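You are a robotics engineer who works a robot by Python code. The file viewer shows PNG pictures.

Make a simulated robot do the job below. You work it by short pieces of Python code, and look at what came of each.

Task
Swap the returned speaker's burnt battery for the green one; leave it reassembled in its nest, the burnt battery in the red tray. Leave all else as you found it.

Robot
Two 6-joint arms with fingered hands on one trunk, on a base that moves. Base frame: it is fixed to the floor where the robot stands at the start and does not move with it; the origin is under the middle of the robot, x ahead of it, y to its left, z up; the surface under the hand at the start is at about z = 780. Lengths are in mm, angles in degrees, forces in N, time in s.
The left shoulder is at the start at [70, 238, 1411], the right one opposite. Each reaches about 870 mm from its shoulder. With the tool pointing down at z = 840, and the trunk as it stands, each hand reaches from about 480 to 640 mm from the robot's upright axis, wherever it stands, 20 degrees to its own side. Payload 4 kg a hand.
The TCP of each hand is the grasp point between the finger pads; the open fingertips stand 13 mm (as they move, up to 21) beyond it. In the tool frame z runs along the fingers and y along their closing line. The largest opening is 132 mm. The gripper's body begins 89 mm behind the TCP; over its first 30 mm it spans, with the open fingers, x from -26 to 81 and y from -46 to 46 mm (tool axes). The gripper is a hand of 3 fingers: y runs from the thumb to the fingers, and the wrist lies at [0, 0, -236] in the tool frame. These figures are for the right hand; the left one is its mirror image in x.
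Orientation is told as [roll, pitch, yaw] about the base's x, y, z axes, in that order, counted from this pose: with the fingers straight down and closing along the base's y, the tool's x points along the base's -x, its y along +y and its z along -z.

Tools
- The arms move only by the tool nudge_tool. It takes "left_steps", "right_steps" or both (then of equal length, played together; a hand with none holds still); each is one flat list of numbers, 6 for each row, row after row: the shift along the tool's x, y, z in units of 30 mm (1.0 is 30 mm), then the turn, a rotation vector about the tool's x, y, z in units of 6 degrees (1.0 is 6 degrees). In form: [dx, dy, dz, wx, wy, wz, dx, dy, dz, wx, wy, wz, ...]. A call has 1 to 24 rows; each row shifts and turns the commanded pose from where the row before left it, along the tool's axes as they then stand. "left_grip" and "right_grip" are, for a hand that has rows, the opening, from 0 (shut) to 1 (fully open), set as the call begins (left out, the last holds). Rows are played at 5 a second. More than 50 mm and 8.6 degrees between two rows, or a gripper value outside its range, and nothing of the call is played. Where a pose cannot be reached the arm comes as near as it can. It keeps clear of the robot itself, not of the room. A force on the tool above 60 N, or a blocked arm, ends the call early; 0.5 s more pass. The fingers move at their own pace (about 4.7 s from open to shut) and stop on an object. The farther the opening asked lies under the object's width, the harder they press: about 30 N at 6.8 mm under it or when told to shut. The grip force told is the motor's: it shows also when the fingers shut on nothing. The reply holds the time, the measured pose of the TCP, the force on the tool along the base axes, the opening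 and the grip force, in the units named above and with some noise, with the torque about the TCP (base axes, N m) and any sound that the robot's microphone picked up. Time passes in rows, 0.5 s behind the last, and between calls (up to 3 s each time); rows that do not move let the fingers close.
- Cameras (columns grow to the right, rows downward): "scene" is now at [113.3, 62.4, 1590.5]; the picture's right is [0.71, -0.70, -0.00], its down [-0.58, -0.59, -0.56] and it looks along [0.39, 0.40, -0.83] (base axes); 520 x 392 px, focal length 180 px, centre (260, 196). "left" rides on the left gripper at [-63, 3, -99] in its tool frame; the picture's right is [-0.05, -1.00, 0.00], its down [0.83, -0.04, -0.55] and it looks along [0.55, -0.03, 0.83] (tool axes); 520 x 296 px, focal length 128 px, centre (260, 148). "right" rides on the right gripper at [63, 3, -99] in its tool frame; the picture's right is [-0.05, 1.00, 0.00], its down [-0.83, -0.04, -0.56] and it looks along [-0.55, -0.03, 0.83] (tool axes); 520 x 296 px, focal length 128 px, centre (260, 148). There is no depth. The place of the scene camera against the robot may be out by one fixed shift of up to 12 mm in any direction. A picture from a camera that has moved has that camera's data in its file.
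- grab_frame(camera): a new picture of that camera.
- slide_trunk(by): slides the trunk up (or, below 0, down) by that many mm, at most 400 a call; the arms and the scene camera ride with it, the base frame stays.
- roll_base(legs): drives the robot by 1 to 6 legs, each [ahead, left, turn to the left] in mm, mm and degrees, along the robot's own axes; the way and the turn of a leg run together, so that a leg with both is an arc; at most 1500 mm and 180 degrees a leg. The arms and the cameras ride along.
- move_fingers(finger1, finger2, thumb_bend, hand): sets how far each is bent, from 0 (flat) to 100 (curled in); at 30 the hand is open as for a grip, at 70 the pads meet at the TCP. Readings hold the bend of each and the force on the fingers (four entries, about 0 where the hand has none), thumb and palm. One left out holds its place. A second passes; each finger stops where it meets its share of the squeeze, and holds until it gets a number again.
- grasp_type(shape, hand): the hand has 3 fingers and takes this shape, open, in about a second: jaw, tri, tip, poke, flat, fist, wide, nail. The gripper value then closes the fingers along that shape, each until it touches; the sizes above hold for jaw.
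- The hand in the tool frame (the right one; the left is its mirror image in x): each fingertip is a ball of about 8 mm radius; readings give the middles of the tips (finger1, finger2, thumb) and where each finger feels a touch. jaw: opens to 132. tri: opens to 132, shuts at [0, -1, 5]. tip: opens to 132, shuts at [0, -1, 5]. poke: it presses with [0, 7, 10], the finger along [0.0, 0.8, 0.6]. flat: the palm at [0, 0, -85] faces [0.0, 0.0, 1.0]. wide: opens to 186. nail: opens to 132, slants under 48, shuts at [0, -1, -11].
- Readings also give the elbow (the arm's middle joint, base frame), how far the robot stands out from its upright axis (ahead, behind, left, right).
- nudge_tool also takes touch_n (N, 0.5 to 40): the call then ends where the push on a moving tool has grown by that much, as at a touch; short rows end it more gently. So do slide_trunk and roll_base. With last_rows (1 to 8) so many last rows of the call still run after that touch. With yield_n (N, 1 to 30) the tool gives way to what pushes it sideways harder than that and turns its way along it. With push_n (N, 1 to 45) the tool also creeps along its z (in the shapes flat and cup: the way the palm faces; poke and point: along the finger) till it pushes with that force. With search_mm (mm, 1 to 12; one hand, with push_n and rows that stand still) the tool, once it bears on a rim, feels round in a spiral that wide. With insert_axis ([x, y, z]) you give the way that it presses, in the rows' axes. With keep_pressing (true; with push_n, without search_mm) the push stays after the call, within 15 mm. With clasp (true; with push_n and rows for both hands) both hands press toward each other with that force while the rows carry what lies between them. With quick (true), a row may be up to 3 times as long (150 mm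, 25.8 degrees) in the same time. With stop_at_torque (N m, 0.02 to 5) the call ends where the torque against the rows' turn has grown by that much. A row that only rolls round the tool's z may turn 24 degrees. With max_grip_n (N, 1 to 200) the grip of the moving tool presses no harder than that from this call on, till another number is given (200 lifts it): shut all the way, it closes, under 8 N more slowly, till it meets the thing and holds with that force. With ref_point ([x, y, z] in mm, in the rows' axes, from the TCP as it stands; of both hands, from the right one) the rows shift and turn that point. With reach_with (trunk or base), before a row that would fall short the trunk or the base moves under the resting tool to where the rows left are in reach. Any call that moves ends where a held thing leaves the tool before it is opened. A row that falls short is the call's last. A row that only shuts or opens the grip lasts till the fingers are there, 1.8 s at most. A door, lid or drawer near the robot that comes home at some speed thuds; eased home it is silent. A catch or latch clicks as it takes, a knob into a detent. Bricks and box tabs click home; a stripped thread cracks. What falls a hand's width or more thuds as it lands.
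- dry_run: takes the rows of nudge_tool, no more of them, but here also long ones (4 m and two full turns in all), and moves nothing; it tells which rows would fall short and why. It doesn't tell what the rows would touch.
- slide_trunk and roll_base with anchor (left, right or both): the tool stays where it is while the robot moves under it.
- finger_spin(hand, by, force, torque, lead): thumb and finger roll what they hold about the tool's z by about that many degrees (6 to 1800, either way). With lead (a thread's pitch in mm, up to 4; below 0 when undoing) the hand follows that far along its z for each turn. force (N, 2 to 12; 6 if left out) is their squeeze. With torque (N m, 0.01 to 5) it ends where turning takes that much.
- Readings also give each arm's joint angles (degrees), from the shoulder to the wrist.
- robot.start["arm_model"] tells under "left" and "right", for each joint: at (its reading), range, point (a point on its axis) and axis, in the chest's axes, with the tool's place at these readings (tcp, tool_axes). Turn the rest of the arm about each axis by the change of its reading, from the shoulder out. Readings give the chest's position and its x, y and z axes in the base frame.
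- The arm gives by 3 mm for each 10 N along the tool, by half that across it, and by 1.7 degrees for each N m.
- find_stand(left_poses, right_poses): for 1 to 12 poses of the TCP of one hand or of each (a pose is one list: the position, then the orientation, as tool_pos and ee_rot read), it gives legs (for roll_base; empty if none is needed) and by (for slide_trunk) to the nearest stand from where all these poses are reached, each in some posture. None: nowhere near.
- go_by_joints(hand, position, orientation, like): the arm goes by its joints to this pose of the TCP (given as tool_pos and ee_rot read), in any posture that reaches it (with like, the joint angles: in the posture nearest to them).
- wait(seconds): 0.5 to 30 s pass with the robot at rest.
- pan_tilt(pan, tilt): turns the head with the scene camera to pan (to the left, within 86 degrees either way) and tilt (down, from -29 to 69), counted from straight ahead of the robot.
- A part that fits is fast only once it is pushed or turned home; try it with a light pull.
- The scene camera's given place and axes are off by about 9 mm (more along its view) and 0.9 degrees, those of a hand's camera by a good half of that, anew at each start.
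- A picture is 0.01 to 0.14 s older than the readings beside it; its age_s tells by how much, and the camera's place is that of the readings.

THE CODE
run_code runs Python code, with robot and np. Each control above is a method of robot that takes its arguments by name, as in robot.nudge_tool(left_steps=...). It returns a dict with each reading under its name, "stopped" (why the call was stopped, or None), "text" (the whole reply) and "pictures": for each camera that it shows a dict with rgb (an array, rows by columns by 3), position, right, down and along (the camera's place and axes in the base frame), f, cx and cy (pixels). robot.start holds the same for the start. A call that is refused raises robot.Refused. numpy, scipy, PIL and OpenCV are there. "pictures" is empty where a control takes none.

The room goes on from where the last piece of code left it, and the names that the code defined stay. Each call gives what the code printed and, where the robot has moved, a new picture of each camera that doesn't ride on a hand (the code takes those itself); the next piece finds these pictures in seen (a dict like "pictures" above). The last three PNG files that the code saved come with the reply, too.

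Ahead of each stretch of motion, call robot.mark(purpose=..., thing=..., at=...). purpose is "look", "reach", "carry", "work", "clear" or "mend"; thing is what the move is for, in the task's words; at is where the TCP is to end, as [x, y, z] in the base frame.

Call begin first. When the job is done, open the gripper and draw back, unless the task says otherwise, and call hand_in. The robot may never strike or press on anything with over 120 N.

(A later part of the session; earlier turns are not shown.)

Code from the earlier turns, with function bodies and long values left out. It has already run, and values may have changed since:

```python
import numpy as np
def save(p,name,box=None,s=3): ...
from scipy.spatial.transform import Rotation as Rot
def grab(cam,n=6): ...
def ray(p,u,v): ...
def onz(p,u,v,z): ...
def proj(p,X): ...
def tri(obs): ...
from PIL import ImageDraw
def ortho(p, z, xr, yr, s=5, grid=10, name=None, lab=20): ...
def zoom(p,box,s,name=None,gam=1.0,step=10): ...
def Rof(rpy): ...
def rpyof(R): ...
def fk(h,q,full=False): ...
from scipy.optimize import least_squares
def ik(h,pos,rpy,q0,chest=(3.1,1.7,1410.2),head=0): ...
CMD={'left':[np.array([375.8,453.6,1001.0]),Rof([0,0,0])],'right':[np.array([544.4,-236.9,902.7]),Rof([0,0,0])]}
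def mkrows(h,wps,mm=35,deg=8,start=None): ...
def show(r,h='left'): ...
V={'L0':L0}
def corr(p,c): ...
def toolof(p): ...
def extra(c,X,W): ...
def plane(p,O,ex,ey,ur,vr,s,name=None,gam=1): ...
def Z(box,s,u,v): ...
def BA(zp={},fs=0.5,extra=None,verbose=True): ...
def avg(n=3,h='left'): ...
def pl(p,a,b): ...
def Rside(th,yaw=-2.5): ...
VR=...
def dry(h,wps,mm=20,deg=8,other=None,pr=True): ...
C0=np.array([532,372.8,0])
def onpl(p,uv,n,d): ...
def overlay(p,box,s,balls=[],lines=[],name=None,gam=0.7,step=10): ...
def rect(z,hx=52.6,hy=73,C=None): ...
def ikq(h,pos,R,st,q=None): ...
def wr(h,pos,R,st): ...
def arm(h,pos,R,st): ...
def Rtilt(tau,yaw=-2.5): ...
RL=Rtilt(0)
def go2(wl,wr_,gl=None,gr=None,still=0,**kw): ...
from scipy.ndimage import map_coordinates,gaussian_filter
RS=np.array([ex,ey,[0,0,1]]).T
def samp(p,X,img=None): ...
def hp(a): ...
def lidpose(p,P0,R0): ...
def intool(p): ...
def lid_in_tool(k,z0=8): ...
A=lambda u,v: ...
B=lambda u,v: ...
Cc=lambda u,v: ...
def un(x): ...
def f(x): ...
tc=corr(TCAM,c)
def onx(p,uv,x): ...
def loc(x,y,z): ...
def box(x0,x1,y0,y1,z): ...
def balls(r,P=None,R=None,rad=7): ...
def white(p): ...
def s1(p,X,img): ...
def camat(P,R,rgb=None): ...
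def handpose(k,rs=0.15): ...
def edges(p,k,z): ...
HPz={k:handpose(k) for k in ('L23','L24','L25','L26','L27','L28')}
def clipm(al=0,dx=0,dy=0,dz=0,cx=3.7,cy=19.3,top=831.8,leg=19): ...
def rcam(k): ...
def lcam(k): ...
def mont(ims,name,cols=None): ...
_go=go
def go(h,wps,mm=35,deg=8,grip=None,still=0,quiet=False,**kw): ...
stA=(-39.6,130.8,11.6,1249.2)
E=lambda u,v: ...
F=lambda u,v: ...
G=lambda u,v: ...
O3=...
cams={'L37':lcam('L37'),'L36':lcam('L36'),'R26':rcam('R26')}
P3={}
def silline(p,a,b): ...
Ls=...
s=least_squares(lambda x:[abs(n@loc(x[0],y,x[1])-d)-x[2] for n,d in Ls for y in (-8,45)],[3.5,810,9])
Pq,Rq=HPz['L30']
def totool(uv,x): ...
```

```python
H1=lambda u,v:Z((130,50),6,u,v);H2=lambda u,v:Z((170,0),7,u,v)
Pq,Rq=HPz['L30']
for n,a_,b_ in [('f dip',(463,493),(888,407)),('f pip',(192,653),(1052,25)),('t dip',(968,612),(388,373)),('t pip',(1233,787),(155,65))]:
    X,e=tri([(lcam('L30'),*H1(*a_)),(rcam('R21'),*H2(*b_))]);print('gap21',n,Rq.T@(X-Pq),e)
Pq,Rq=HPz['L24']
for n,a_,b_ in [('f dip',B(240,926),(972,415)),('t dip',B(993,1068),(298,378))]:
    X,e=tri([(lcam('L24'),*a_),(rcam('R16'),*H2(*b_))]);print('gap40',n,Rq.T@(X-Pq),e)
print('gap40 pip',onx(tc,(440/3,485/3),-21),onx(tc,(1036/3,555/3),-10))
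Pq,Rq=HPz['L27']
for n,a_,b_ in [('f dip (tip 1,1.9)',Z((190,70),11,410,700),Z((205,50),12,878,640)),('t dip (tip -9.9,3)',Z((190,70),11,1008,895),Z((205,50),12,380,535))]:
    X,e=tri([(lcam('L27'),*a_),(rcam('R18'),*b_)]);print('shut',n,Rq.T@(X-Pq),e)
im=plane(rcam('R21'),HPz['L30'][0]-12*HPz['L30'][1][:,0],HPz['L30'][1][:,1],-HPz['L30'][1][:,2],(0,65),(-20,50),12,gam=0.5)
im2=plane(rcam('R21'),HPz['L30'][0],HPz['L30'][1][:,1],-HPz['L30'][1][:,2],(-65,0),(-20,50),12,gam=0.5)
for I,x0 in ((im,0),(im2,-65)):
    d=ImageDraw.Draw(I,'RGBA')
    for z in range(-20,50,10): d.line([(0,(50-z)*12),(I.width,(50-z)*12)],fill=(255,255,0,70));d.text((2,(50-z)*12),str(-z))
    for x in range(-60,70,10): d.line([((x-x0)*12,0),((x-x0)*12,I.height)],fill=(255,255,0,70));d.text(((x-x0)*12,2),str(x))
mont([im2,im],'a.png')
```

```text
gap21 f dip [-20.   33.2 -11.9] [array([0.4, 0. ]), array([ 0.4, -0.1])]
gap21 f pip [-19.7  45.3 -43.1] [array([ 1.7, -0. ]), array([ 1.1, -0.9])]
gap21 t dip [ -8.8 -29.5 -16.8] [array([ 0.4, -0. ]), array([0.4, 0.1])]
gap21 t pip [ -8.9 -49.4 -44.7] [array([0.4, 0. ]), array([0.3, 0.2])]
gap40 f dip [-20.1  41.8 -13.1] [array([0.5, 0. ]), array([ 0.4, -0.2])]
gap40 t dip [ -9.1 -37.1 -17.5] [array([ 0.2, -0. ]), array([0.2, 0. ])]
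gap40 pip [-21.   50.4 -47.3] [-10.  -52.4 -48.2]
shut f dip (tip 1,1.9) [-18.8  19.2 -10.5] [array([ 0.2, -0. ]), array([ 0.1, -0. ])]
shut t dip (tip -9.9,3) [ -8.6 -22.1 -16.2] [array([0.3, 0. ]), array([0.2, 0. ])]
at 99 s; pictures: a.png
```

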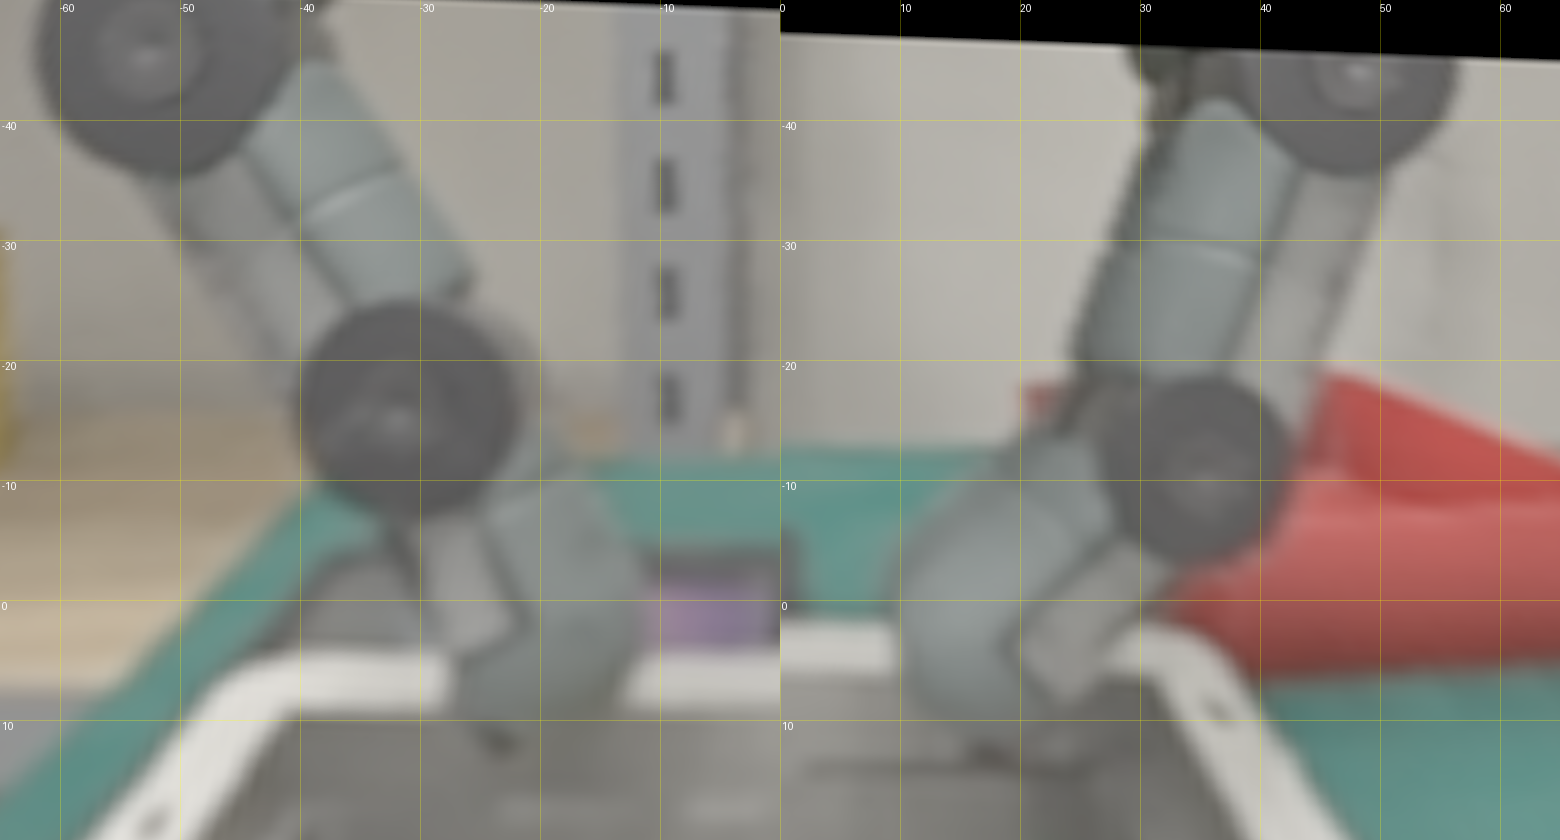

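```python
BAT=np.array([3.7,19,810.6])
BOX={'pcb':(31.5,33.5,-50,50,798,830),'can':(28.7,32,12.6,30.6,812,826.5),'conn':(26,32,-33,-18.7,820,828.5),
'ledgeF':(40.3,54,-73,73,790,833.4),'rimF':(46.2,54,-73,73,790,845),'ledgeN':(-54,-43.3,-73,73,790,833.4),'rimN':(-54,-46.4,-73,73,790,845),
'rimL':(-54,54,61,74,790,845),'ledgeL':(-54,54,58,74,790,833.4),'frameN':(-43,-39.5,-60,55,798,832),'hold':(-40,-37,15,25,798,825.5),'hold2':(-40,-37,-30,-20.5,798,825.5),
'endR':(-4.5,11.8,-18,-14,798,817),'endL':(-4.5,11.8,52.5,56,798,817),
'padF':(13,16.8,7,30.5,798,809.3),'padN':(-9.4,-5.6,7,30.5,798,809.3),
'pFR':(13.2,16.8,7.2,10.3,798,813),'pFL':(13.2,16.8,27.3,30.4,798,813),'pNR':(-9.4,-5.8,7.2,10.3,798,813),'pNL':(-9.4,-5.8,27.3,30.4,798,813)}
BN=list(BOX)+['magnet','cone'];BA_=np.array(list(BOX.values()));LO=BA_[:,0::2];HI=BA_[:,1::2]
def sd(Pn):
    q=np.maximum(LO[None]-Pn[:,None],Pn[:,None]-HI[None]);d=np.linalg.norm(np.maximum(q,0),axis=2)+np.minimum(q.max(2),0)
    rr=np.hypot(Pn[:,1]-38,Pn[:,2]-815);o=[]
    for x1,r_ in ((-23.5,10),(-34,15)):
        a_=np.stack([Pn[:,0]-x1,rr-r_],1);o.append(np.linalg.norm(np.maximum(a_,0),axis=1)+np.minimum(a_.max(1),0))
    return np.c_[d,o[0],o[1]]
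def fing(i,t):
    if i<2:
        x=(-12,12)[i];J=np.array([[x,t,5.2],[x,t+15.3-0.1*(t-18),-11.9-0.125*(t-18)],[x,45+0.6*(t-18),-43-0.3*(t-18)]]);rad=[7.5,8,9.5];nail=[[x+k,t,13] for k in (-4,0,4)]
    else:
        J=np.array([[0,-t,4],[0,-(29.5+0.72*(t-18.3)),-16.8],[0,-(49.3+0.3*(t-18.3)),-44.7-0.3*(t-18.3)]]);rad=[7.8,8.8,10.3];nail=[[k,-t-4,12] for k in (-4,0,4)]
    u=np.linspace(0,2,17)
    return np.r_[np.stack([np.interp(u,[0,1,2],J[:,k]) for k in range(3)],1),nail],np.r_[np.interp(u,[0,1,2],rad),1,1,1]
def Rloc(yaw,phi,tau=0):  # in the housing frame; phi>0: wrist leans toward the robot
    return Rot.from_euler('y',-phi,degrees=True).as_matrix()@Rot.from_euler('x',-tau,degrees=True).as_matrix()@Rof([0,0,yaw])
def grasp(P,R,open_=0):
    out=[];ts=[];an=[];ys=[]
    for i in range(3):
        sg=1 if i<2 else -1;p0=P+R@np.array([(-12,12,0)[i],0,(5.2,5.2,4)[i]])-BAT;d=sg*R[:,1]
        a_=p0[[0,2]];b_=d[[0,2]];disc=(a_@b_)**2-(b_@b_)*(a_@a_-16.0**2)
        if disc<0: return None
        t=(-(a_@b_)+np.sqrt(disc))/(b_@b_);q=p0+t*d
        if t<8: return None
        ts.append(t);an.append(np.degrees(np.arctan2(q[2],abs(q[0]))));ys.append(q[1])
        Jn,rad=fing(i,t+open_);D=sd(P+Jn@R.T)-rad[:,None];k=np.unravel_index(D.argmin(),D.shape);out.append((round(D.min(),1),BN[k[1]],int(k[0])))
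    return out,np.array(ts),np.array(an),np.array(ys)
from scipy.optimize import differential_evolution
for base in (-90,90):
  for amax in (15,25,35):
    for pm in (0.1,22,32):
      def cost(x):
        g=grasp(np.array([3.7+x[0],x[1],x[2]]),Rloc(base+x[3],x[4]))
        if g is None: return 50
        al=(g[2][:2].mean()+g[2][2])/2
        return -min(o[0] for o in g[0])+max(0,al-amax)+0.3*max(0,abs(g[1][:2].mean()-g[1][2])-2)
      s=differential_evolution(cost,[(-6,6),(0,38),(812,830),(-pm,pm),(-10,25)],seed=1,maxiter=25,popsize=10,polish=False)
      x=s.x;print(base,amax,x,grasp(np.array([3.7+x[0],x[1],x[2]]),Rloc(base+x[3],x[4])))
```

```text
-90 15 [ -0.1  22.2 819.4   0.    8.3] ([(np.float64(-4.8), 'pcb', 7), (np.float64(-4.8), 'pcb', 7), (np.float64(-4.8), 'rimN', 13)], array([14.5, 14.5, 16.4]), array([21. , 21. ,  8.8]), array([-8.8, 15.2,  3.1]))
-90 15 [ -0.4   8.3 819.3  21.4   9.4] ([(np.float64(-4.3), 'pcb', 7), (np.float64(-3.9), 'can', 5), (np.float64(-4.3), 'rimN', 14)], array([10.9, 20.3, 17.6]), array([21.8, 21.8,  7.4]), array([-17.9,   7.8, -17.2]))
-90 15 [ -1.2   1.5 819.2  31.9  10.3] ([(np.float64(-3.1), 'pcb', 7), (np.float64(-2.8), 'pFL', 0), (np.float64(-3.1), 'rimN', 14)], array([10.5, 25.5, 18.4]), array([22.8, 22.8,  6.7]), array([-22.1,   6.2, -27.2]))
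-90 25 [ -0.5  13.7 822.   -0.    8. ] ([(np.float64(-3.0), 'pcb', 6), (np.float64(-3.0), 'pcb', 6), (np.float64(-3.0), 'rimN', 13)], array([13.7, 13.6, 15.3]), array([30.5, 30.5, 19.3]), array([-17.3,   6.7,  -5.3]))
-90 25 [ -0.6  13.5 822.  -21.9   9.5] ([(np.float64(-0.9), 'pcb', 6), (np.float64(-2.2), 'can', 5), (np.float64(-2.2), 'rimN', 13)], array([19.3,  9.7, 16.8]), array([32. , 32. , 17.7]), array([-23.9,   2. ,   0.7]))
-90 25 [ -0.9   1.6 821.9  31.   10.3] ([(np.float64(-1.1), 'pcb', 6), (np.float64(-1.0), 'pFL', 19), (np.float64(-1.1), 'rimN', 14)], array([ 8.8, 23.2, 17.9]), array([32.5, 32.5, 16.7]), array([-23.2,   4.8, -26.6]))
-90 35 [ -0.5  21.6 824.4  -0.    7.8] ([(np.float64(-0.7), 'pFR', 18), (np.float64(-0.7), 'pFL', 17), (np.float64(-0.7), 'rimN', 13)], array([12.1, 12.1, 14.1]), array([40.1, 40.1, 29.7]), array([-9.4, 14.6,  2.6]))
-90 35 [ -1.   12.4 824.4 -21.8   8.9] ([(np.float64(1.2), 'pcb', 6), (np.float64(-0.0), 'can', 4), (np.float64(-0.1), 'rimN', 13)], array([18.1,  8.5, 14.9]), array([41.4, 41.4, 28.7]), array([-24.5,   1.4,  -1.1]))
-90 35 [ -1.6  12.4 824.3 -28.1   9.5] ([(np.float64(0.8), 'endR', 0), (np.float64(0.5), 'can', 4), (np.float64(0.5), 'padN', 19)], array([21. ,  8.1, 15.1]), array([41.9, 41.9, 28.2]), array([-27. ,   0.2,   0.6]))
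90 15 [ -1.7   3.2 819.3  -0.1   3.9] ([(np.float64(-2.8), 'padN', 0), (np.float64(-0.4), 'rimN', 14), (np.float64(-2.8), 'pcb', 6)], array([14.5, 14.5, 16.4]), array([ 8.9,  8.9, 21.1]), array([ -3.8, -27.8, -15.8]))
90 15 [ -0.3  13.7 819.3  20.4   4.6] ([(np.float64(-3.0), 'padN', 0), (np.float64(1.8), 'frameN', 10), (np.float64(-2.9), 'can', 5)], array([12.6, 21.6, 15.9]), array([ 8.1,  8.1, 21.6]), array([  1.5, -24.1,   0.2]))
90 15 [ -0.3  12.  819.4  31.9   3.4] ([(np.float64(-2.7), 'padN', 0), (np.float64(0.3), 'endR', 0), (np.float64(-2.7), 'can', 5)], array([11.2, 26.2, 17.7]), array([ 9.5,  9.5, 20.7]), array([ -2.7, -31. ,   2.4]))
90 25 [ -1.3   4.  821.9  -0.1   4.6] ([(np.float64(-0.9), 'padN', 0), (np.float64(0.5), 'rimN', 13), (np.float64(-0.9), 'pFR', 0)], array([14.4, 14.4, 14.6]), array([18., 18., 32.]), array([ -3., -27., -15.]))
90 25 [ -1.8   4.  821.9 -14.2   3.3] ([(np.float64(-0.6), 'padN', 0), (np.float64(1.2), 'rimN', 13), (np.float64(-0.6), 'pcb', 6)], array([17. , 11. , 15.9]), array([19.2, 19.2, 30.6]), array([  0.8, -24. , -18.9]))
90 25 [ -1.8   2.6 821.8 -17.4   3.1] ([(np.float64(-0.6), 'padN', 17), (np.float64(1.5), 'rimN', 13), (np.float64(-0.6), 'pcb', 6)], array([18. , 10.5, 16.2]), array([19.4, 19.4, 30.4]), array([  0.4, -24.7, -21.2]))
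90 35 [ -1.1   4.2 824.3  -0.1   2. ] ([(np.float64(0.6), 'padN', 17), (np.float64(1.0), 'endR', 0), (np.float64(0.6), 'pFR', 0)], array([12.9, 12.9, 13.4]), array([30.2, 30.2, 39.5]), array([ -2.8, -26.8, -14.8]))
90 35 [ -1.4   2.6 824.3 -20.8   1.2] ([(np.float64(0.8), 'padN', 17), (np.float64(2.7), 'endR', 0), (np.float64(0.8), 'pcb', 5)], array([17.8,  8.7, 14.8]), array([31.1, 31.1, 38.7]), array([  1.1, -24.6, -21.7]))
90 35 [ -1.    0.4 824.3 -26.4   0.9] ([(np.float64(0.9), 'padN', 17), (np.float64(1.8), 'endR', 0), (np.float64(1.0), 'pcb', 5)], array([20.1,  8.2, 15.1]), array([31.4, 31.4, 38.4]), array([  1.1, -25.7, -25.4]))
at 99 s; pictures: none, as the robot has not moved
```

```python
for base,pm in ((90,(-5,-4)),(90,(-12,-10)),(90,(-22,-18)),(90,(10,22)),(-90,(-22,22))):
    def cost(x):
        g=grasp(np.array([3.7+x[0],x[1],x[2]]),Rloc(base+x[3],x[4],x[5]))
        if g is None: return 500
        w=np.clip((g[3][2]-g[3][1])/(g[3][0]-g[3][1]),0,1)
        al=(w*g[2][0]+(1-w)*g[2][1]+g[2][2])/2
        return al+20*max(0,-min(o[0] for o in g[0]))+2*max(0,abs(g[1][:2].mean()-g[1][2])-2)+max(0,g[2].max()-42)
    s=differential_evolution(cost,[(-6,6),(-4,38),(814,828),pm,(-5,15),(-15,15)],seed=2,maxiter=60,popsize=10,polish=False)
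    x=s.x;print(base,round(s.fun,1),x,grasp(np.array([3.7+x[0],x[1],x[2]]),Rloc(base+x[3],x[4],x[5])))
    if base==90: print('    ',ikq('left',loc(3.7+x[0],x[1],x[2]),RS@Rloc(base+x[3],x[4],x[5]),stA,[40,-10,0,60,0,-100,160])[:2],arm('left',loc(3.7+x[0],x[1],x[2]),RS@Rloc(base+x[3],x[4],x[5]),stA))
```

```text
90 26.9 [ -1.7   3.3 822.4  -4.8   4.3  -6.5] ([(np.float64(-0.0), 'padN', 19), (np.float64(-0.0), 'rimN', 13), (np.float64(-0.0), 'pcb', 5)], array([13.9, 13.2, 14.8]), array([26.8, 15.9, 33.6]), array([ -2.1, -25.9, -16.5]))
     (array([ 36.7, -15.9,   0. ,  64. , -18.9, -96.5, 167.4]), np.float64(0.0)) [571.1  36.7 -15.9  -0.9]
90 25.7 [ -0.8   5.1 822.4 -11.9   4.9  -6.8] ([(np.float64(-0.0), 'padN', 18), (np.float64(-0.0), 'rimN', 13), (np.float64(-0.0), 'pcb', 5)], array([16.6, 13. , 14.2]), array([27. , 15.6, 33. ]), array([  1.7, -22.3, -16.4]))
     (array([ 36.4, -15.9,   0. ,  64.5, -19. , -96.1, 160.3]), np.float64(0.0)) [569.9  36.4 -15.9  -0.9]
90 22.5 [ -0.3   2.  822.  -21.9   6.   -7.7] ([(np.float64(-0.0), 'padN', 18), (np.float64(-0.0), 'rimN', 13), (np.float64(-0.0), 'pcb', 6)], array([20.2, 12.3, 14.7]), array([27.2, 13.7, 30.8]), array([  2.2, -22.8, -21.9]))
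     (array([ 35.4, -16.8,   0. ,  65.7, -20.8, -95.1, 150.3]), np.float64(0.0)) [566.8  35.4 -16.8  -2.2]
90 30.6 [ -1.7   9.9 822.5  11.6   3.9 -11.9] ([(np.float64(-0.0), 'padN', 19), (np.float64(0.3), 'frameN', 10), (np.float64(-0.0), 'can', 4)], array([10.2, 17.4, 14.6]), array([30.1,  9.8, 36.9]), array([  1.4, -23. ,  -5.4]))
     (array([ 30.1, -17.9,   0. ,  75.7, -26.5, -97.8, 172. ]), np.float64(51.3)) [574.5  36.8 -17.6  -2.6]
-90 34.9 [ -0.7  22.3 824.2  21.9   9.2   2.4] ([(np.float64(0.0), 'can', 4), (np.float64(0.1), 'pcb', 6), (np.float64(0.1), 'rimN', 13)], array([ 8.1, 18.5, 15.3]), array([41.8, 37.3, 28.3]), array([-5. , 21.1, -2.6]))
at 99 s; pictures: none, as the robot has not moved
```

```python
def solve(pm,tb,base=90,cl=0,yb=(-4,38)):
    def cost(x):
        g=grasp(np.array([3.7+x[0],x[1],x[2]]),Rloc(base+x[3],x[4],x[5]))
        if g is None: return 500
        w=np.clip((g[3][2]-g[3][1])/(g[3][0]-g[3][1]),0,1)
        al=(w*g[2][0]+(1-w)*g[2][1]+g[2][2])/2
        return al+20*max(0,cl-min(o[0] for o in g[0]))+2*max(0,abs(g[1][:2].mean()+1-g[1][2])-0.7)+max(0,g[2].max()-42)
    s=differential_evolution(cost,[(-6,6),yb,(814,828),pm,(-5,15),tb],seed=2,maxiter=60,popsize=10,polish=False)
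    x=s.x;print(base,round(s.fun,1),x,grasp(np.array([3.7+x[0],x[1],x[2]]),Rloc(base+x[3],x[4],x[5])));return x
xg=solve((-8,-6),(-3,-2))
RB_=RS@Rloc(90+xg[3],xg[4],xg[5]);PB=loc(3.7+xg[0],xg[1],xg[2])
print(PB,rpyof(RB_),arm('left',PB,RB_,stA),arm('left',PB+[0,0,50],RB_,stA),ikq('left',PB,RB_,stA,[40,-10,0,60,0,-100,160])[0])
robot.mark(purpose='clear',thing="yellow battery clip",at=[440,477,828])
r=go('left',[],still=2,grip=18/132)
V['L39']=grab('left',10)
r=go('left',[((441,477,828),None,8)],quiet=True)
V['L40']=grab('left',10)
robot.mark(purpose='reach',thing="burnt battery",at=[float(v) for v in PB])
r=go('left',[((470,480,858),[0,0,-60],14),((505,458,872),[0,0,-10],14),((530,415,872),[0,0,45],14)],deg=8.4)
V['L41']=grab('left',10)
r=go('left',[(PB+[0,3,38],RB_,12)],deg=8.4)
V['L42']=grab('left',10);VR['R27']=grab('right',10)
save(V['L42'],'a.png');zoom(VR['R27'],(170,0,345,170),7,'b.png',gam=0.6)
mont([zoom(V['L39'],(215,110,295,175),9),zoom(V['L40'],(215,95,295,160),9)],'c.png')
```

```text
90 29.0 [ -1.8   3.7 822.9  -7.2   3.2  -3. ] ([(np.float64(-0.0), 'padN', 17), (np.float64(1.6), 'rimN', 13), (np.float64(-0.0), 'pcb', 5)], array([14.4, 12.1, 14.8]), array([26.6, 21.5, 34.6]), array([ -1.3, -25.4, -16.9]))
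[534.1 376.4 822.9] [-2.8 -3.4 80.5] [574.8  38.2 -14.1   1.3] [560.1  40.1 -14.9   1. ] [ 38.2 -14.1   0.   62.5 -13.7 -97.9 165. ]
t 99.8 stop None
   tool_pos=[440.6, 477.1, 806.5] ee_rot=[0.2, -0.3, -92.6] contact_force=[0.4, -0.1, 0.4] torque=[0.02, 0.0, 0.02] finger_gap=17.9 grip_force=0.0 finger forces=[0.1, 0.0, 0.1, 0.0, 0.1, 0.0] fingertips=[[-12.0, 17.4, 4.8], [11.8, 17.2, 4.7], [0.3, -18.0, 4.3]] joint angles=[25.0, 0.9, 0.0, 83.6, 1.2, -108.4, -14.3]
   > left_mean force: [0.09, -0.08, 0.01]
   > right_mean force: [-1.83, -0.53, 2.46]
   > right_touch: [[11.6, 54.4, 6.1], [-11.9, 54.8, 5.8], [0.2, -53.9, 3.4]]
   > left joints allow a turn about the tool's z of: [150.0, -180.0]
t 104.7 stop None
   tool_pos=[528.8, 415.7, 871.3] ee_rot=[0.1, 0.0, 44.9] contact_force=[-0.9, -0.7, 0.2] torque=[0.0, 0.02, 0.03] finger_gap=18.3 grip_force=0.0 finger forces=[0.0, 0.0, 0.0, 0.1, 0.0, 0.0] fingertips=[[-12.0, 17.4, 4.8], [12.4, 16.7, 5.9], [0.3, -18.0, 4.3]] joint angles=[43.0, -9.0, 0.0, 65.2, -7.0, -108.4, 127.2]
   > right_touch: [[12.4, 56.4, 5.5], [-12.1, 55.5, 6.1], [-0.3, -52.0, 4.3]]
   > left joints allow a turn about the tool's z of: [300.0, -40.0]
t 106.2 stop None
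   tool_pos=[533.8, 378.6, 859.7] ee_rot=[-3.1, -3.5, 80.4] contact_force=[0.6, 0.3, 0.1] torque=[0.01, -0.01, 0.0] finger_gap=18.3 grip_force=0.1 finger forces=[0.0, 0.0, 0.0, 0.0, 0.0, 0.0] fingertips=[[-12.0, 17.4, 4.8], [12.4, 16.7, 5.9], [0.3, -18.0, 4.3]] joint angles=[39.1, -15.0, 0.0, 68.2, -14.8, -103.9, 163.6]
   > right_touch: [[11.7, 56.5, 6.4], [-12.0, 56.2, 6.3], [-0.1, -52.3, 3.7]]
   > left joints allow a turn about the tool's z of: [330.0, 0.0]
at 106 s; pictures: scene, a.png, b.png, c.png
```

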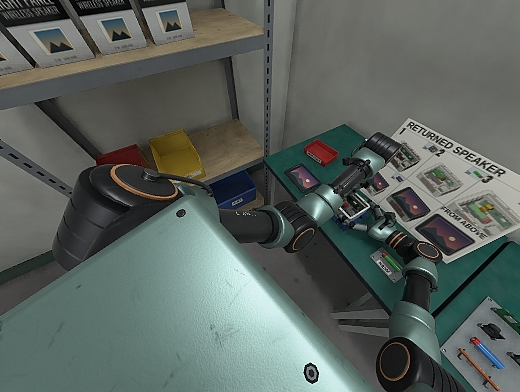

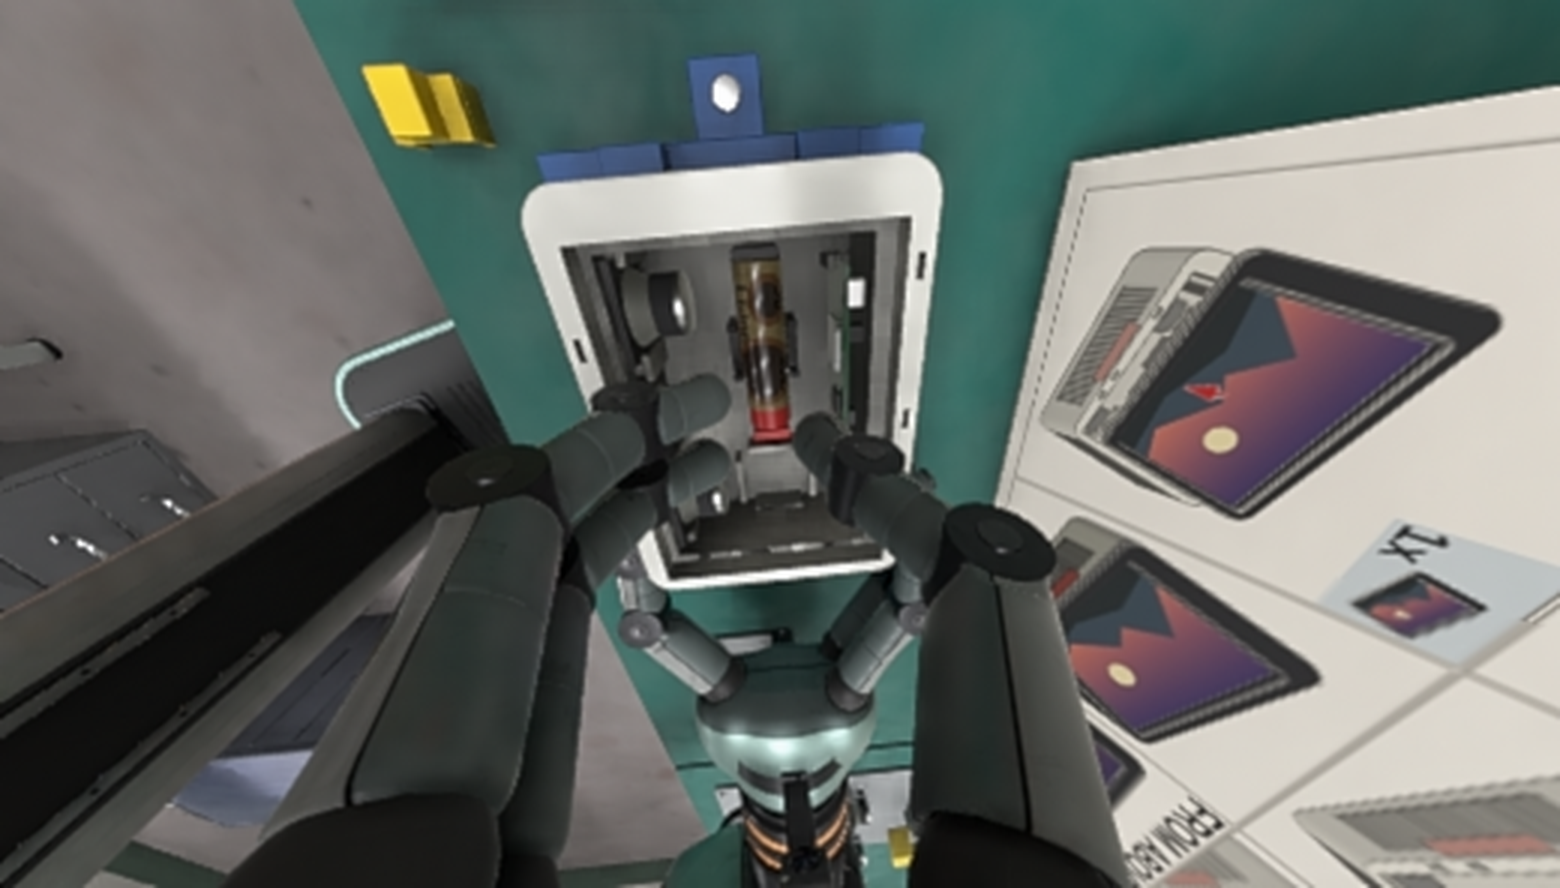

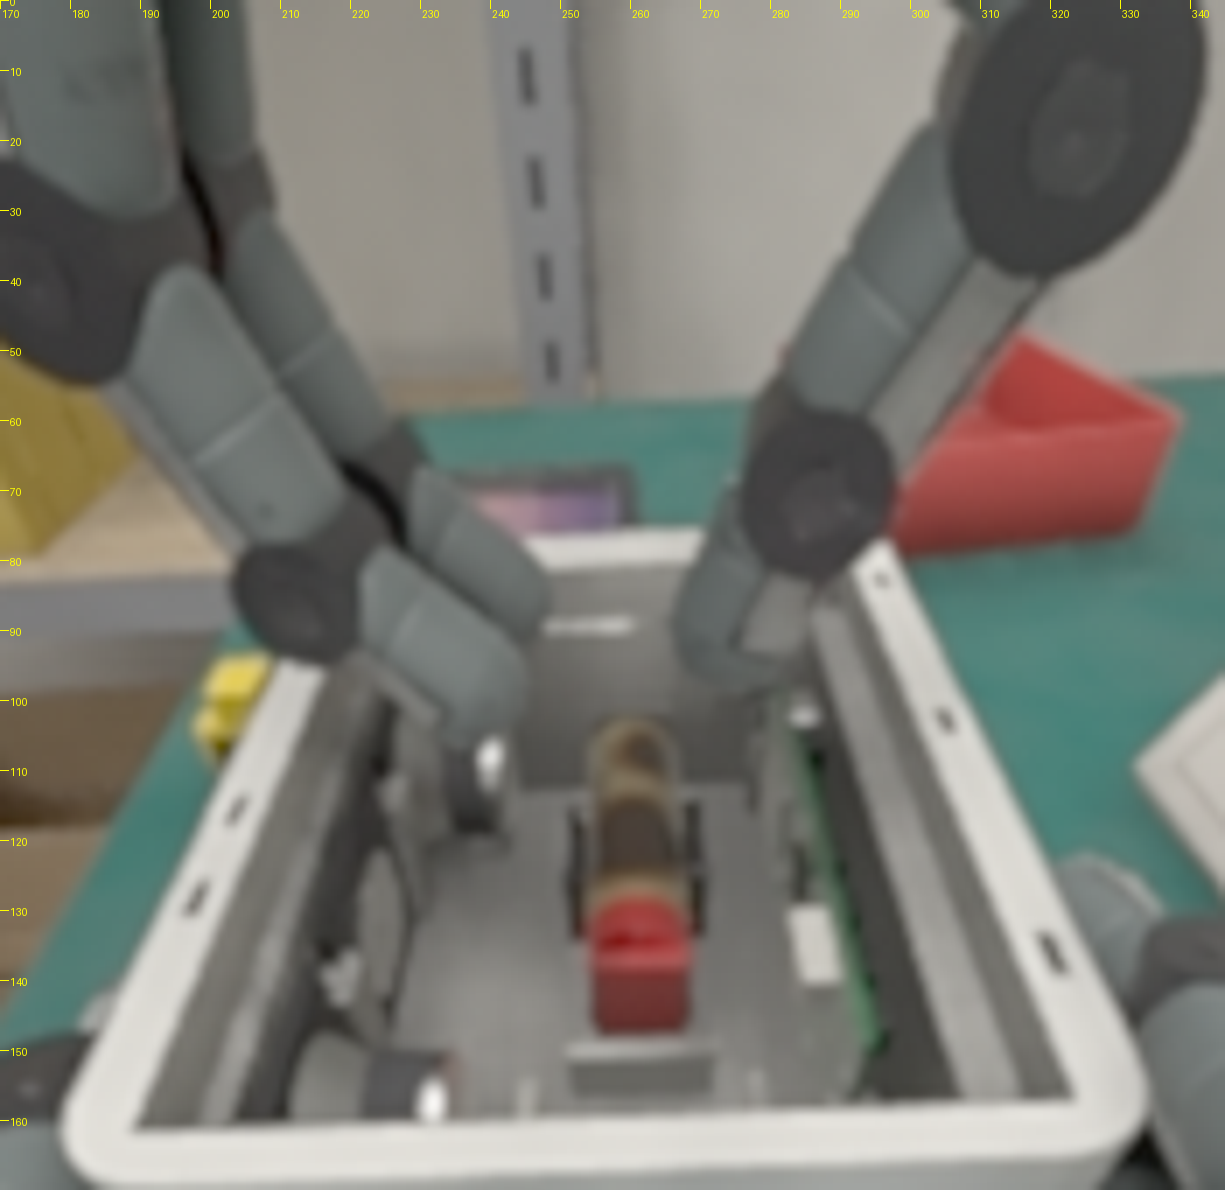

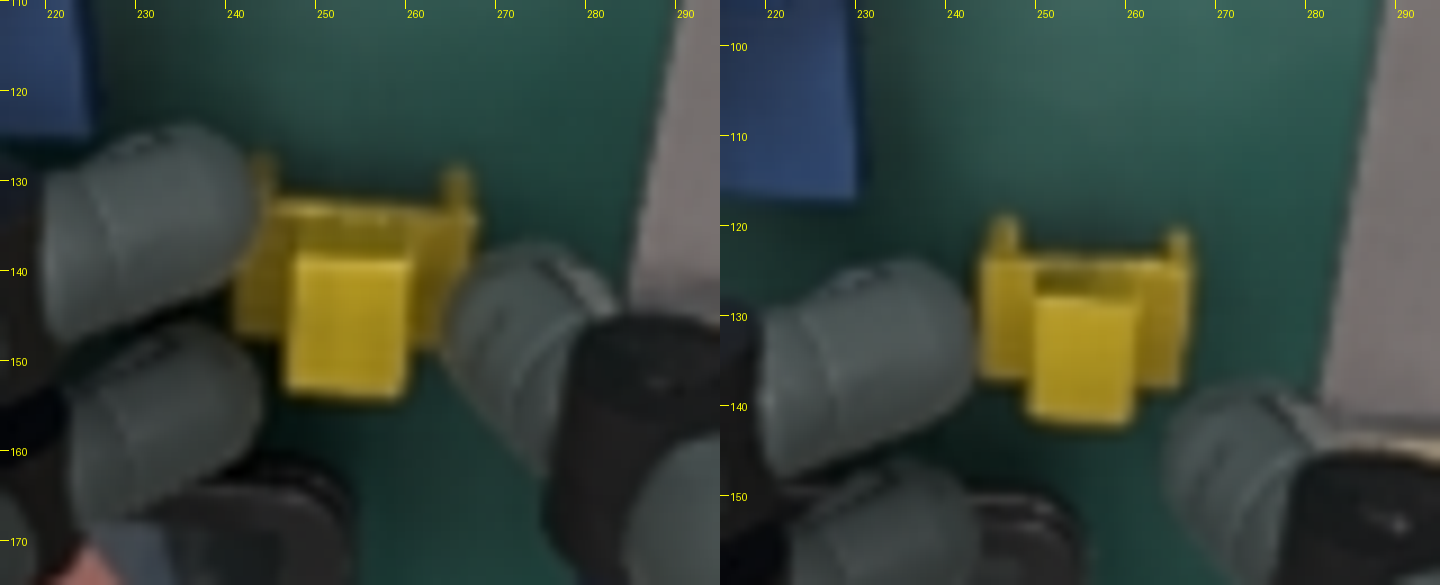

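```python
ZR=845.5
EDG={'oN':[0,-54.2,+1,(-60,60)],'oF':[0,53.75,-1,(-60,60)],'iN':[0,-46.3,-1,(-64,58)],'iF':[0,46.05,+1,(-64,58)],
     'oR':[1,-73,+1,(-40,40)],'iR':[1,-66.9,-1,(-43,43)],'oL':[1,74.5,-1,(-40,40)],'iL':[1,61,+1,(-43,43)]}
def findedges(p,rng=2.5,gapt=(17,17,18)):
    img=gaussian_filter(p['rgb'].min(2).astype(float),0.5);out=[]
    for n,(ax,v,sg,(a0,a1)) in EDG.items():
        for t in np.arange(a0,a1+.1,2.5):
            o=np.arange(-rng,rng+.01,0.1);Lp=np.zeros((len(o),3));Lp[:,ax]=v+o;Lp[:,1-ax]=t;Lp[:,2]=ZR
            X=Lp@RS.T+C0;g,uv=s1(p,X,img)
            if uv[:,1].min()<1 or uv[:,1].max()>122 or uv[:,0].min()<1 or uv[:,0].max()>518: continue
            g=g*sg;lo,hi=g[:6].mean(),g[-6:].mean()
            if hi-lo<45 or max(abs(lo),abs(hi))<130: continue
            m=(lo+hi)/2;i=np.argmax(g>m)
            if i<3 or i>len(o)-3: continue
            fr=(m-g[i-1])/(g[i]-g[i-1]);out.append((n,uv[i-1]*(1-fr)+uv[i]*fr+0.5))
    return out
def eres(p,ed):
    uv=np.array([e[1] for e in ed]);D=p['along']+np.outer(uv[:,0]-p['cx'],p['right'])/p['f']+np.outer(uv[:,1]-p['cy'],p['down'])/p['f']
    X=(p['position']+D*((ZR-p['position'][2])/D[:,2])[:,None]-C0)@RS
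    return np.array([X[i,EDG[e[0]][0]]-EDG[e[0]][1] for i,e in enumerate(ed)])
acc={n:[] for n in EDG}
for k in ('L23','L24','L25','L34','L35','L36'):
    ed=findedges(lcam(k));e=eres(lcam(k),ed);nm=np.array([q[0] for q in ed])
    o={n:round(float(np.median(e[nm==n])),2) for n in EDG if (nm==n).sum()>5};print(k,o)
    for n in o: acc[n].append(o[n])
for n in acc:
    if acc[n]: EDG[n][1]+=np.mean(acc[n])
def pose2(k,init=None,rs=0.12,pr=True):
    P0,R0=toolof(V[k]);U,_,Vt=np.linalg.svd(R0);R0=U@Vt
    x=np.zeros(6)
    if init is not None: x[:3]=init-P0
    g=lambda x:(P0+x[:3],Rot.from_rotvec(np.radians(x[3:])).as_matrix()@R0)
    for rng in (4,2.5,2.5):
        ed=findedges(camat(*g(x),V[k]['rgb']),rng)
        s=least_squares(lambda x:np.r_[eres(camat(*g(x)),ed)/0.6,x[3:]/rs,x[:3]/3],x,loss='soft_l1',f_scale=0.7);x=s.x
    P,R=g(x);e=eres(camat(P,R),ed);nm=np.array([q[0] for q in ed]);HPz[k]=(P,R)
    if pr: print(k,'TCP',np.round(P,2).tolist(),'local',np.round(RS.T@(P-C0),2).tolist(),np.round(rpyof(R),2).tolist(),'given',P0,{n:(int((nm==n).sum()),round(float(np.median(e[nm==n])),2)) for n in EDG if (nm==n).sum()>3})
    return P,R
for k in ('L37','L41','L42'): pose2(k)
def batm(dx=0,dy=0,dz=0,r_=9):
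    t=np.linspace(0,2*np.pi,25)
    return [[loc(3.7+dx+r_*np.cos(a_),y+dy,810.6+dz+r_*np.sin(a_)) for a_ in t] for y in (-13,-3.5,51.5)]
def bx(n): b=BOX[n];return box(b[0],b[1],b[2],b[3],b[5])
overlay(lcam('L42'),(165,45,325,205),8,lines=batm()+[bx(n) for n in ('endR','endL','pFR','pFL','pNR','pNL','pcb')]+[box(-46.3,46.05,-66.9,61,ZR)],name='a.png',gam=0.55)
```

```text
L23 {'oN': 0.07, 'oF': 0.11, 'iN': -0.18, 'iF': 0.07}
L24 {'oN': 0.07, 'oF': 0.02, 'iN': -0.07, 'iF': 0.03, 'oR': 0.39, 'iR': -0.17}
L25 {'oN': 0.11, 'oF': -0.03, 'iN': -0.1, 'iF': 0.05, 'iR': -0.16}
L34 {'oN': 0.13, 'oF': -0.03, 'iN': -0.09, 'iF': 0.03, 'oR': 0.4, 'iR': -0.18}
L35 {'oN': 0.04, 'oF': 0.05, 'iN': -0.11, 'iF': 0.01, 'oR': 0.39, 'iR': -0.17}
L36 {'oN': 0.0, 'oF': 0.12, 'iN': -0.26, 'iF': 0.05}
L37 TCP [486.93, 452.0, 870.38] local [-48.48, 77.16, 870.38] [0.21, -0.47, -92.43] given [486.2 452.  871.1] {'oN': (32, -0.15), 'oF': (30, -0.03), 'iN': (31, 0.16), 'iF': (29, 0.02), 'iL': (24, 0.01)}
L41 TCP [527.85, 415.07, 871.75] local [-5.99, 42.05, 871.75] [0.14, -0.05, 45.02] given [527.7 415.  873.7] {'oF': (20, -0.11), 'iF': (16, 0.15), 'oL': (23, 0.06), 'iL': (19, -0.17)}
L42 TCP [532.52, 378.35, 861.38] local [0.28, 5.56, 861.38] [-3.0, -3.51, 80.55] given [532.1 378.  861.6] {'oN': (13, 0.01), 'oF': (17, -0.06), 'iN': (12, 0.03), 'iF': (15, 0.0), 'oL': (33, 0.05), 'iL': (35, -0.04)}
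at 106 s; pictures: a.png
```

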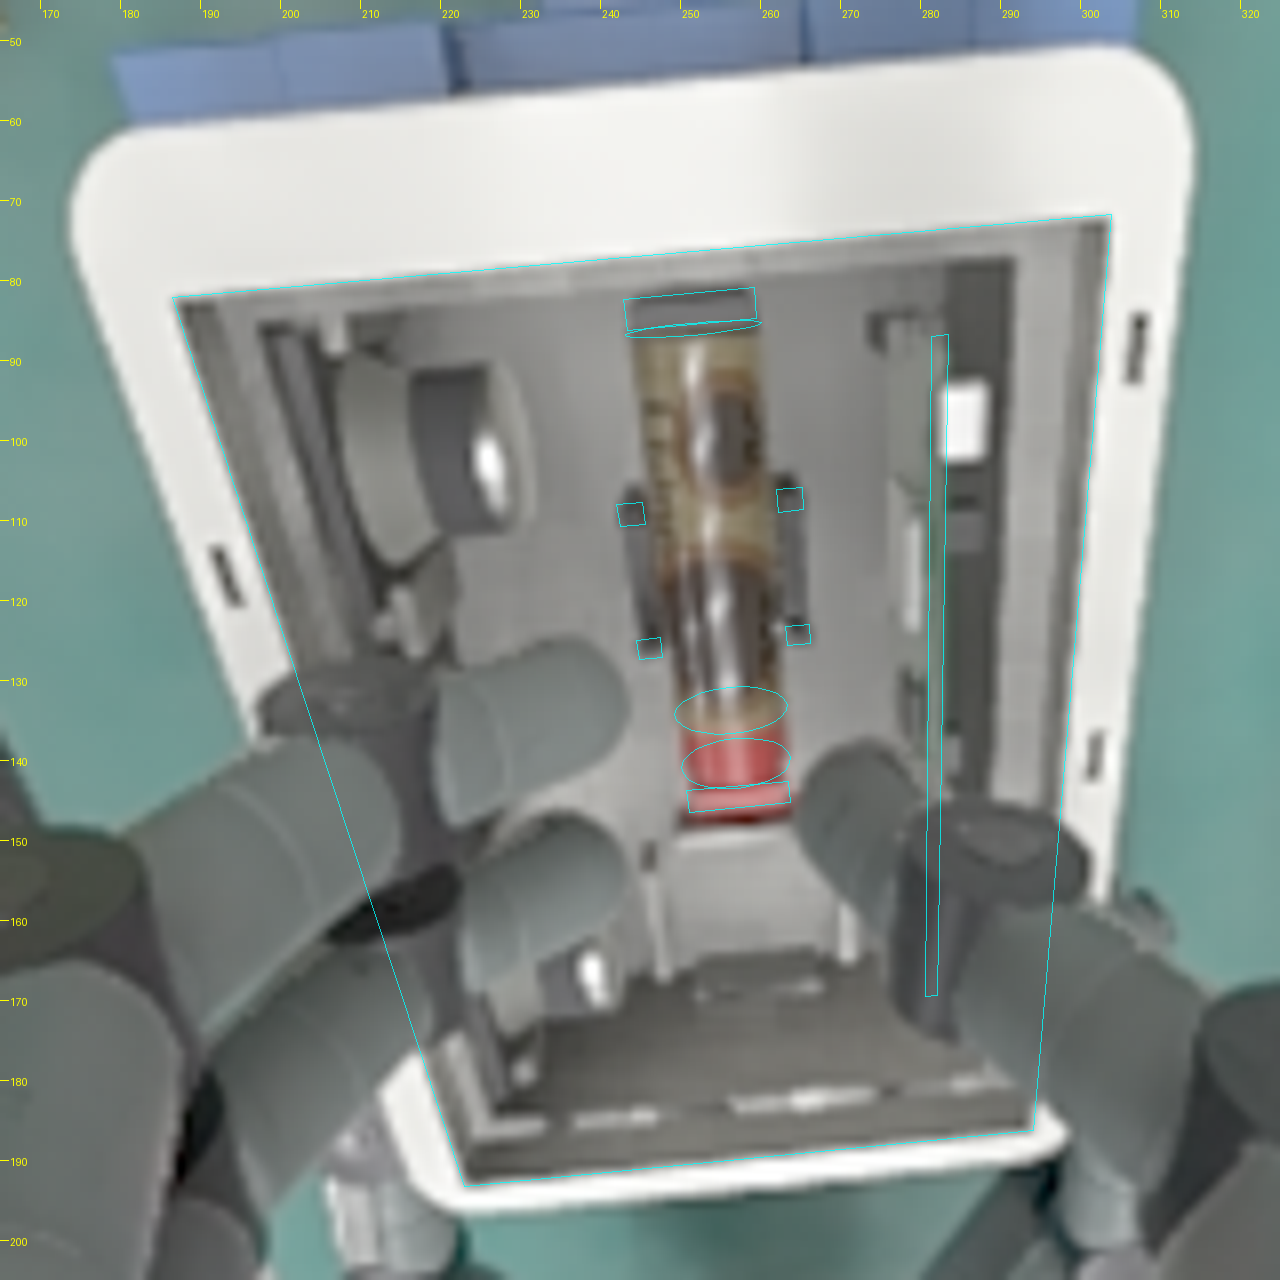

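```python
CMD['left']=[HPz['L42'][0].copy(),HPz['L42'][1].copy()]
def touches(r,P,R):
    t=r.get('left_touch')
    if t is None: return
    for i,q in enumerate(t):
        try: print('   touch',i,RS.T@(P+R@np.array(q,float)-C0))
        except Exception as e: pass
def tips(r,P,R):
    T=np.array([RS.T@(P+R@np.array(t)-C0) for t in r['left_fingertips']]);q=T-BAT
    print('   tips',T.round(1).tolist(),'dist',np.hypot(q[:,0],q[:,2]),'elev',np.degrees(np.arctan2(q[:,2],abs(q[:,0]))))
robot.mark(purpose='reach',thing="burnt battery",at=[float(v) for v in PB])
r=go('left',[(PB+[0,0,10],RB_,6)],grip=15/132)
V['L43']=grab('left',10);Ph,Rh=pose2('L43');tips(r,Ph,Rh)
CMD['left']=[Ph.copy(),Rh.copy()]
r=go('left',[(PB+[0,0,6],RB_,2),(PB+[0,0,-3],None,0.8)],touch_n=1.6)
V['L44']=grab('left',10);VR['R28']=grab('right',10);Ph,Rh=pose2('L44');tips(r,Ph,Rh);touches(r,Ph,Rh)
zoom(VR['R28'],(180,40,335,170),9,'b.png',gam=0.5);zoom(V['L44'],(165,45,335,195),8,'a.png',gam=0.5)
```

```text
t 107.6 stop None
   tool_pos=[534.4, 377.5, 832.7] ee_rot=[-2.8, -3.5, 80.4] contact_force=[-0.1, 1.0, -0.3] torque=[-0.04, 0.01, 0.0] finger_gap=16.3 grip_force=0.1 finger forces=[0.1, 0.0, 0.0, 0.0, 0.0, 0.1] fingertips=[[-11.4, 15.2, 5.4], [11.8, 16.1, 5.0], [0.6, -17.5, 3.8]] joint angles=[38.4, -14.6, 0.0, 64.3, -14.3, -99.5, 164.5]
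   > right_touch: [[11.5, 55.8, 5.7], [-11.5, 55.6, 5.8], [0.1, -51.3, 3.7]]
   > left joints allow a turn about the tool's z of: [330.0, 0.0]
L43 TCP [534.01, 377.07, 833.56] local [1.82, 4.35, 833.56] [-2.83, -3.46, 80.56] given [536.  377.  834.4] {'oN': (9, 0.04), 'oF': (13, -0.07), 'iN': (8, -0.08), 'iF': (12, 0.11), 'oL': (33, -0.03), 'iL': (35, 0.03)}
   tips [[-11.6, 17.8, 828.1], [-15.3, -5.1, 827.1], [19.3, 1.8, 830.6]] dist [23.2 25.1 25.4] elev [48.9 41.  52. ]
t 110.1 stop stopped in row 10 (left hand): the force on the tool changed by as much as was asked; the commanded pose now lies on the row's line, as far along as the tool got
   tool_pos=[536.1, 376.2, 825.1] ee_rot=[-2.9, -3.2, 80.4] contact_force=[0.1, 0.3, 0.0] torque=[-0.03, -0.03, 0.02] finger_gap=13.7 grip_force=0.1 finger forces=[0.0, 0.0, 0.0, 0.1, 0.2, 0.1] fingertips=[[-11.4, 15.2, 5.4], [11.8, 16.1, 5.0], [0.2, -15.5, 3.9]] joint angles=[38.4, -14.4, 0.0, 63.0, -13.9, -98.4, 164.8]
   > right_touch: [[11.5, 56.3, 5.9], [-12.3, 55.3, 5.8], [0.0, -52.7, 3.8]]
   > left joints allow a turn about the tool's z of: [330.0, 0.0]
   > stopped in row 10 (left hand): the force on the tool changed by as much as was asked; the commanded pose now lies on the row's line, as far along as the tool got
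L44 TCP [533.77, 376.31, 825.79] local [1.62, 3.59, 825.79] [-2.61, -3.22, 80.48] given [534.5 376.  824.8] {'oN': (9, 0.08), 'oF': (13, -0.06), 'iN': (7, -0.14), 'iF': (11, 0.11), 'oL': (33, -0.05), 'iL': (35, 0.03)}
   tips [[-11.8, 17.0, 820.4], [-15.5, -5.9, 819.4], [17.2, 1.7, 822.6]] dist [18.3 21.1 18. ] elev [32.2 24.6 41.7]
at 110 s; pictures: scene, b.png, a.png
```

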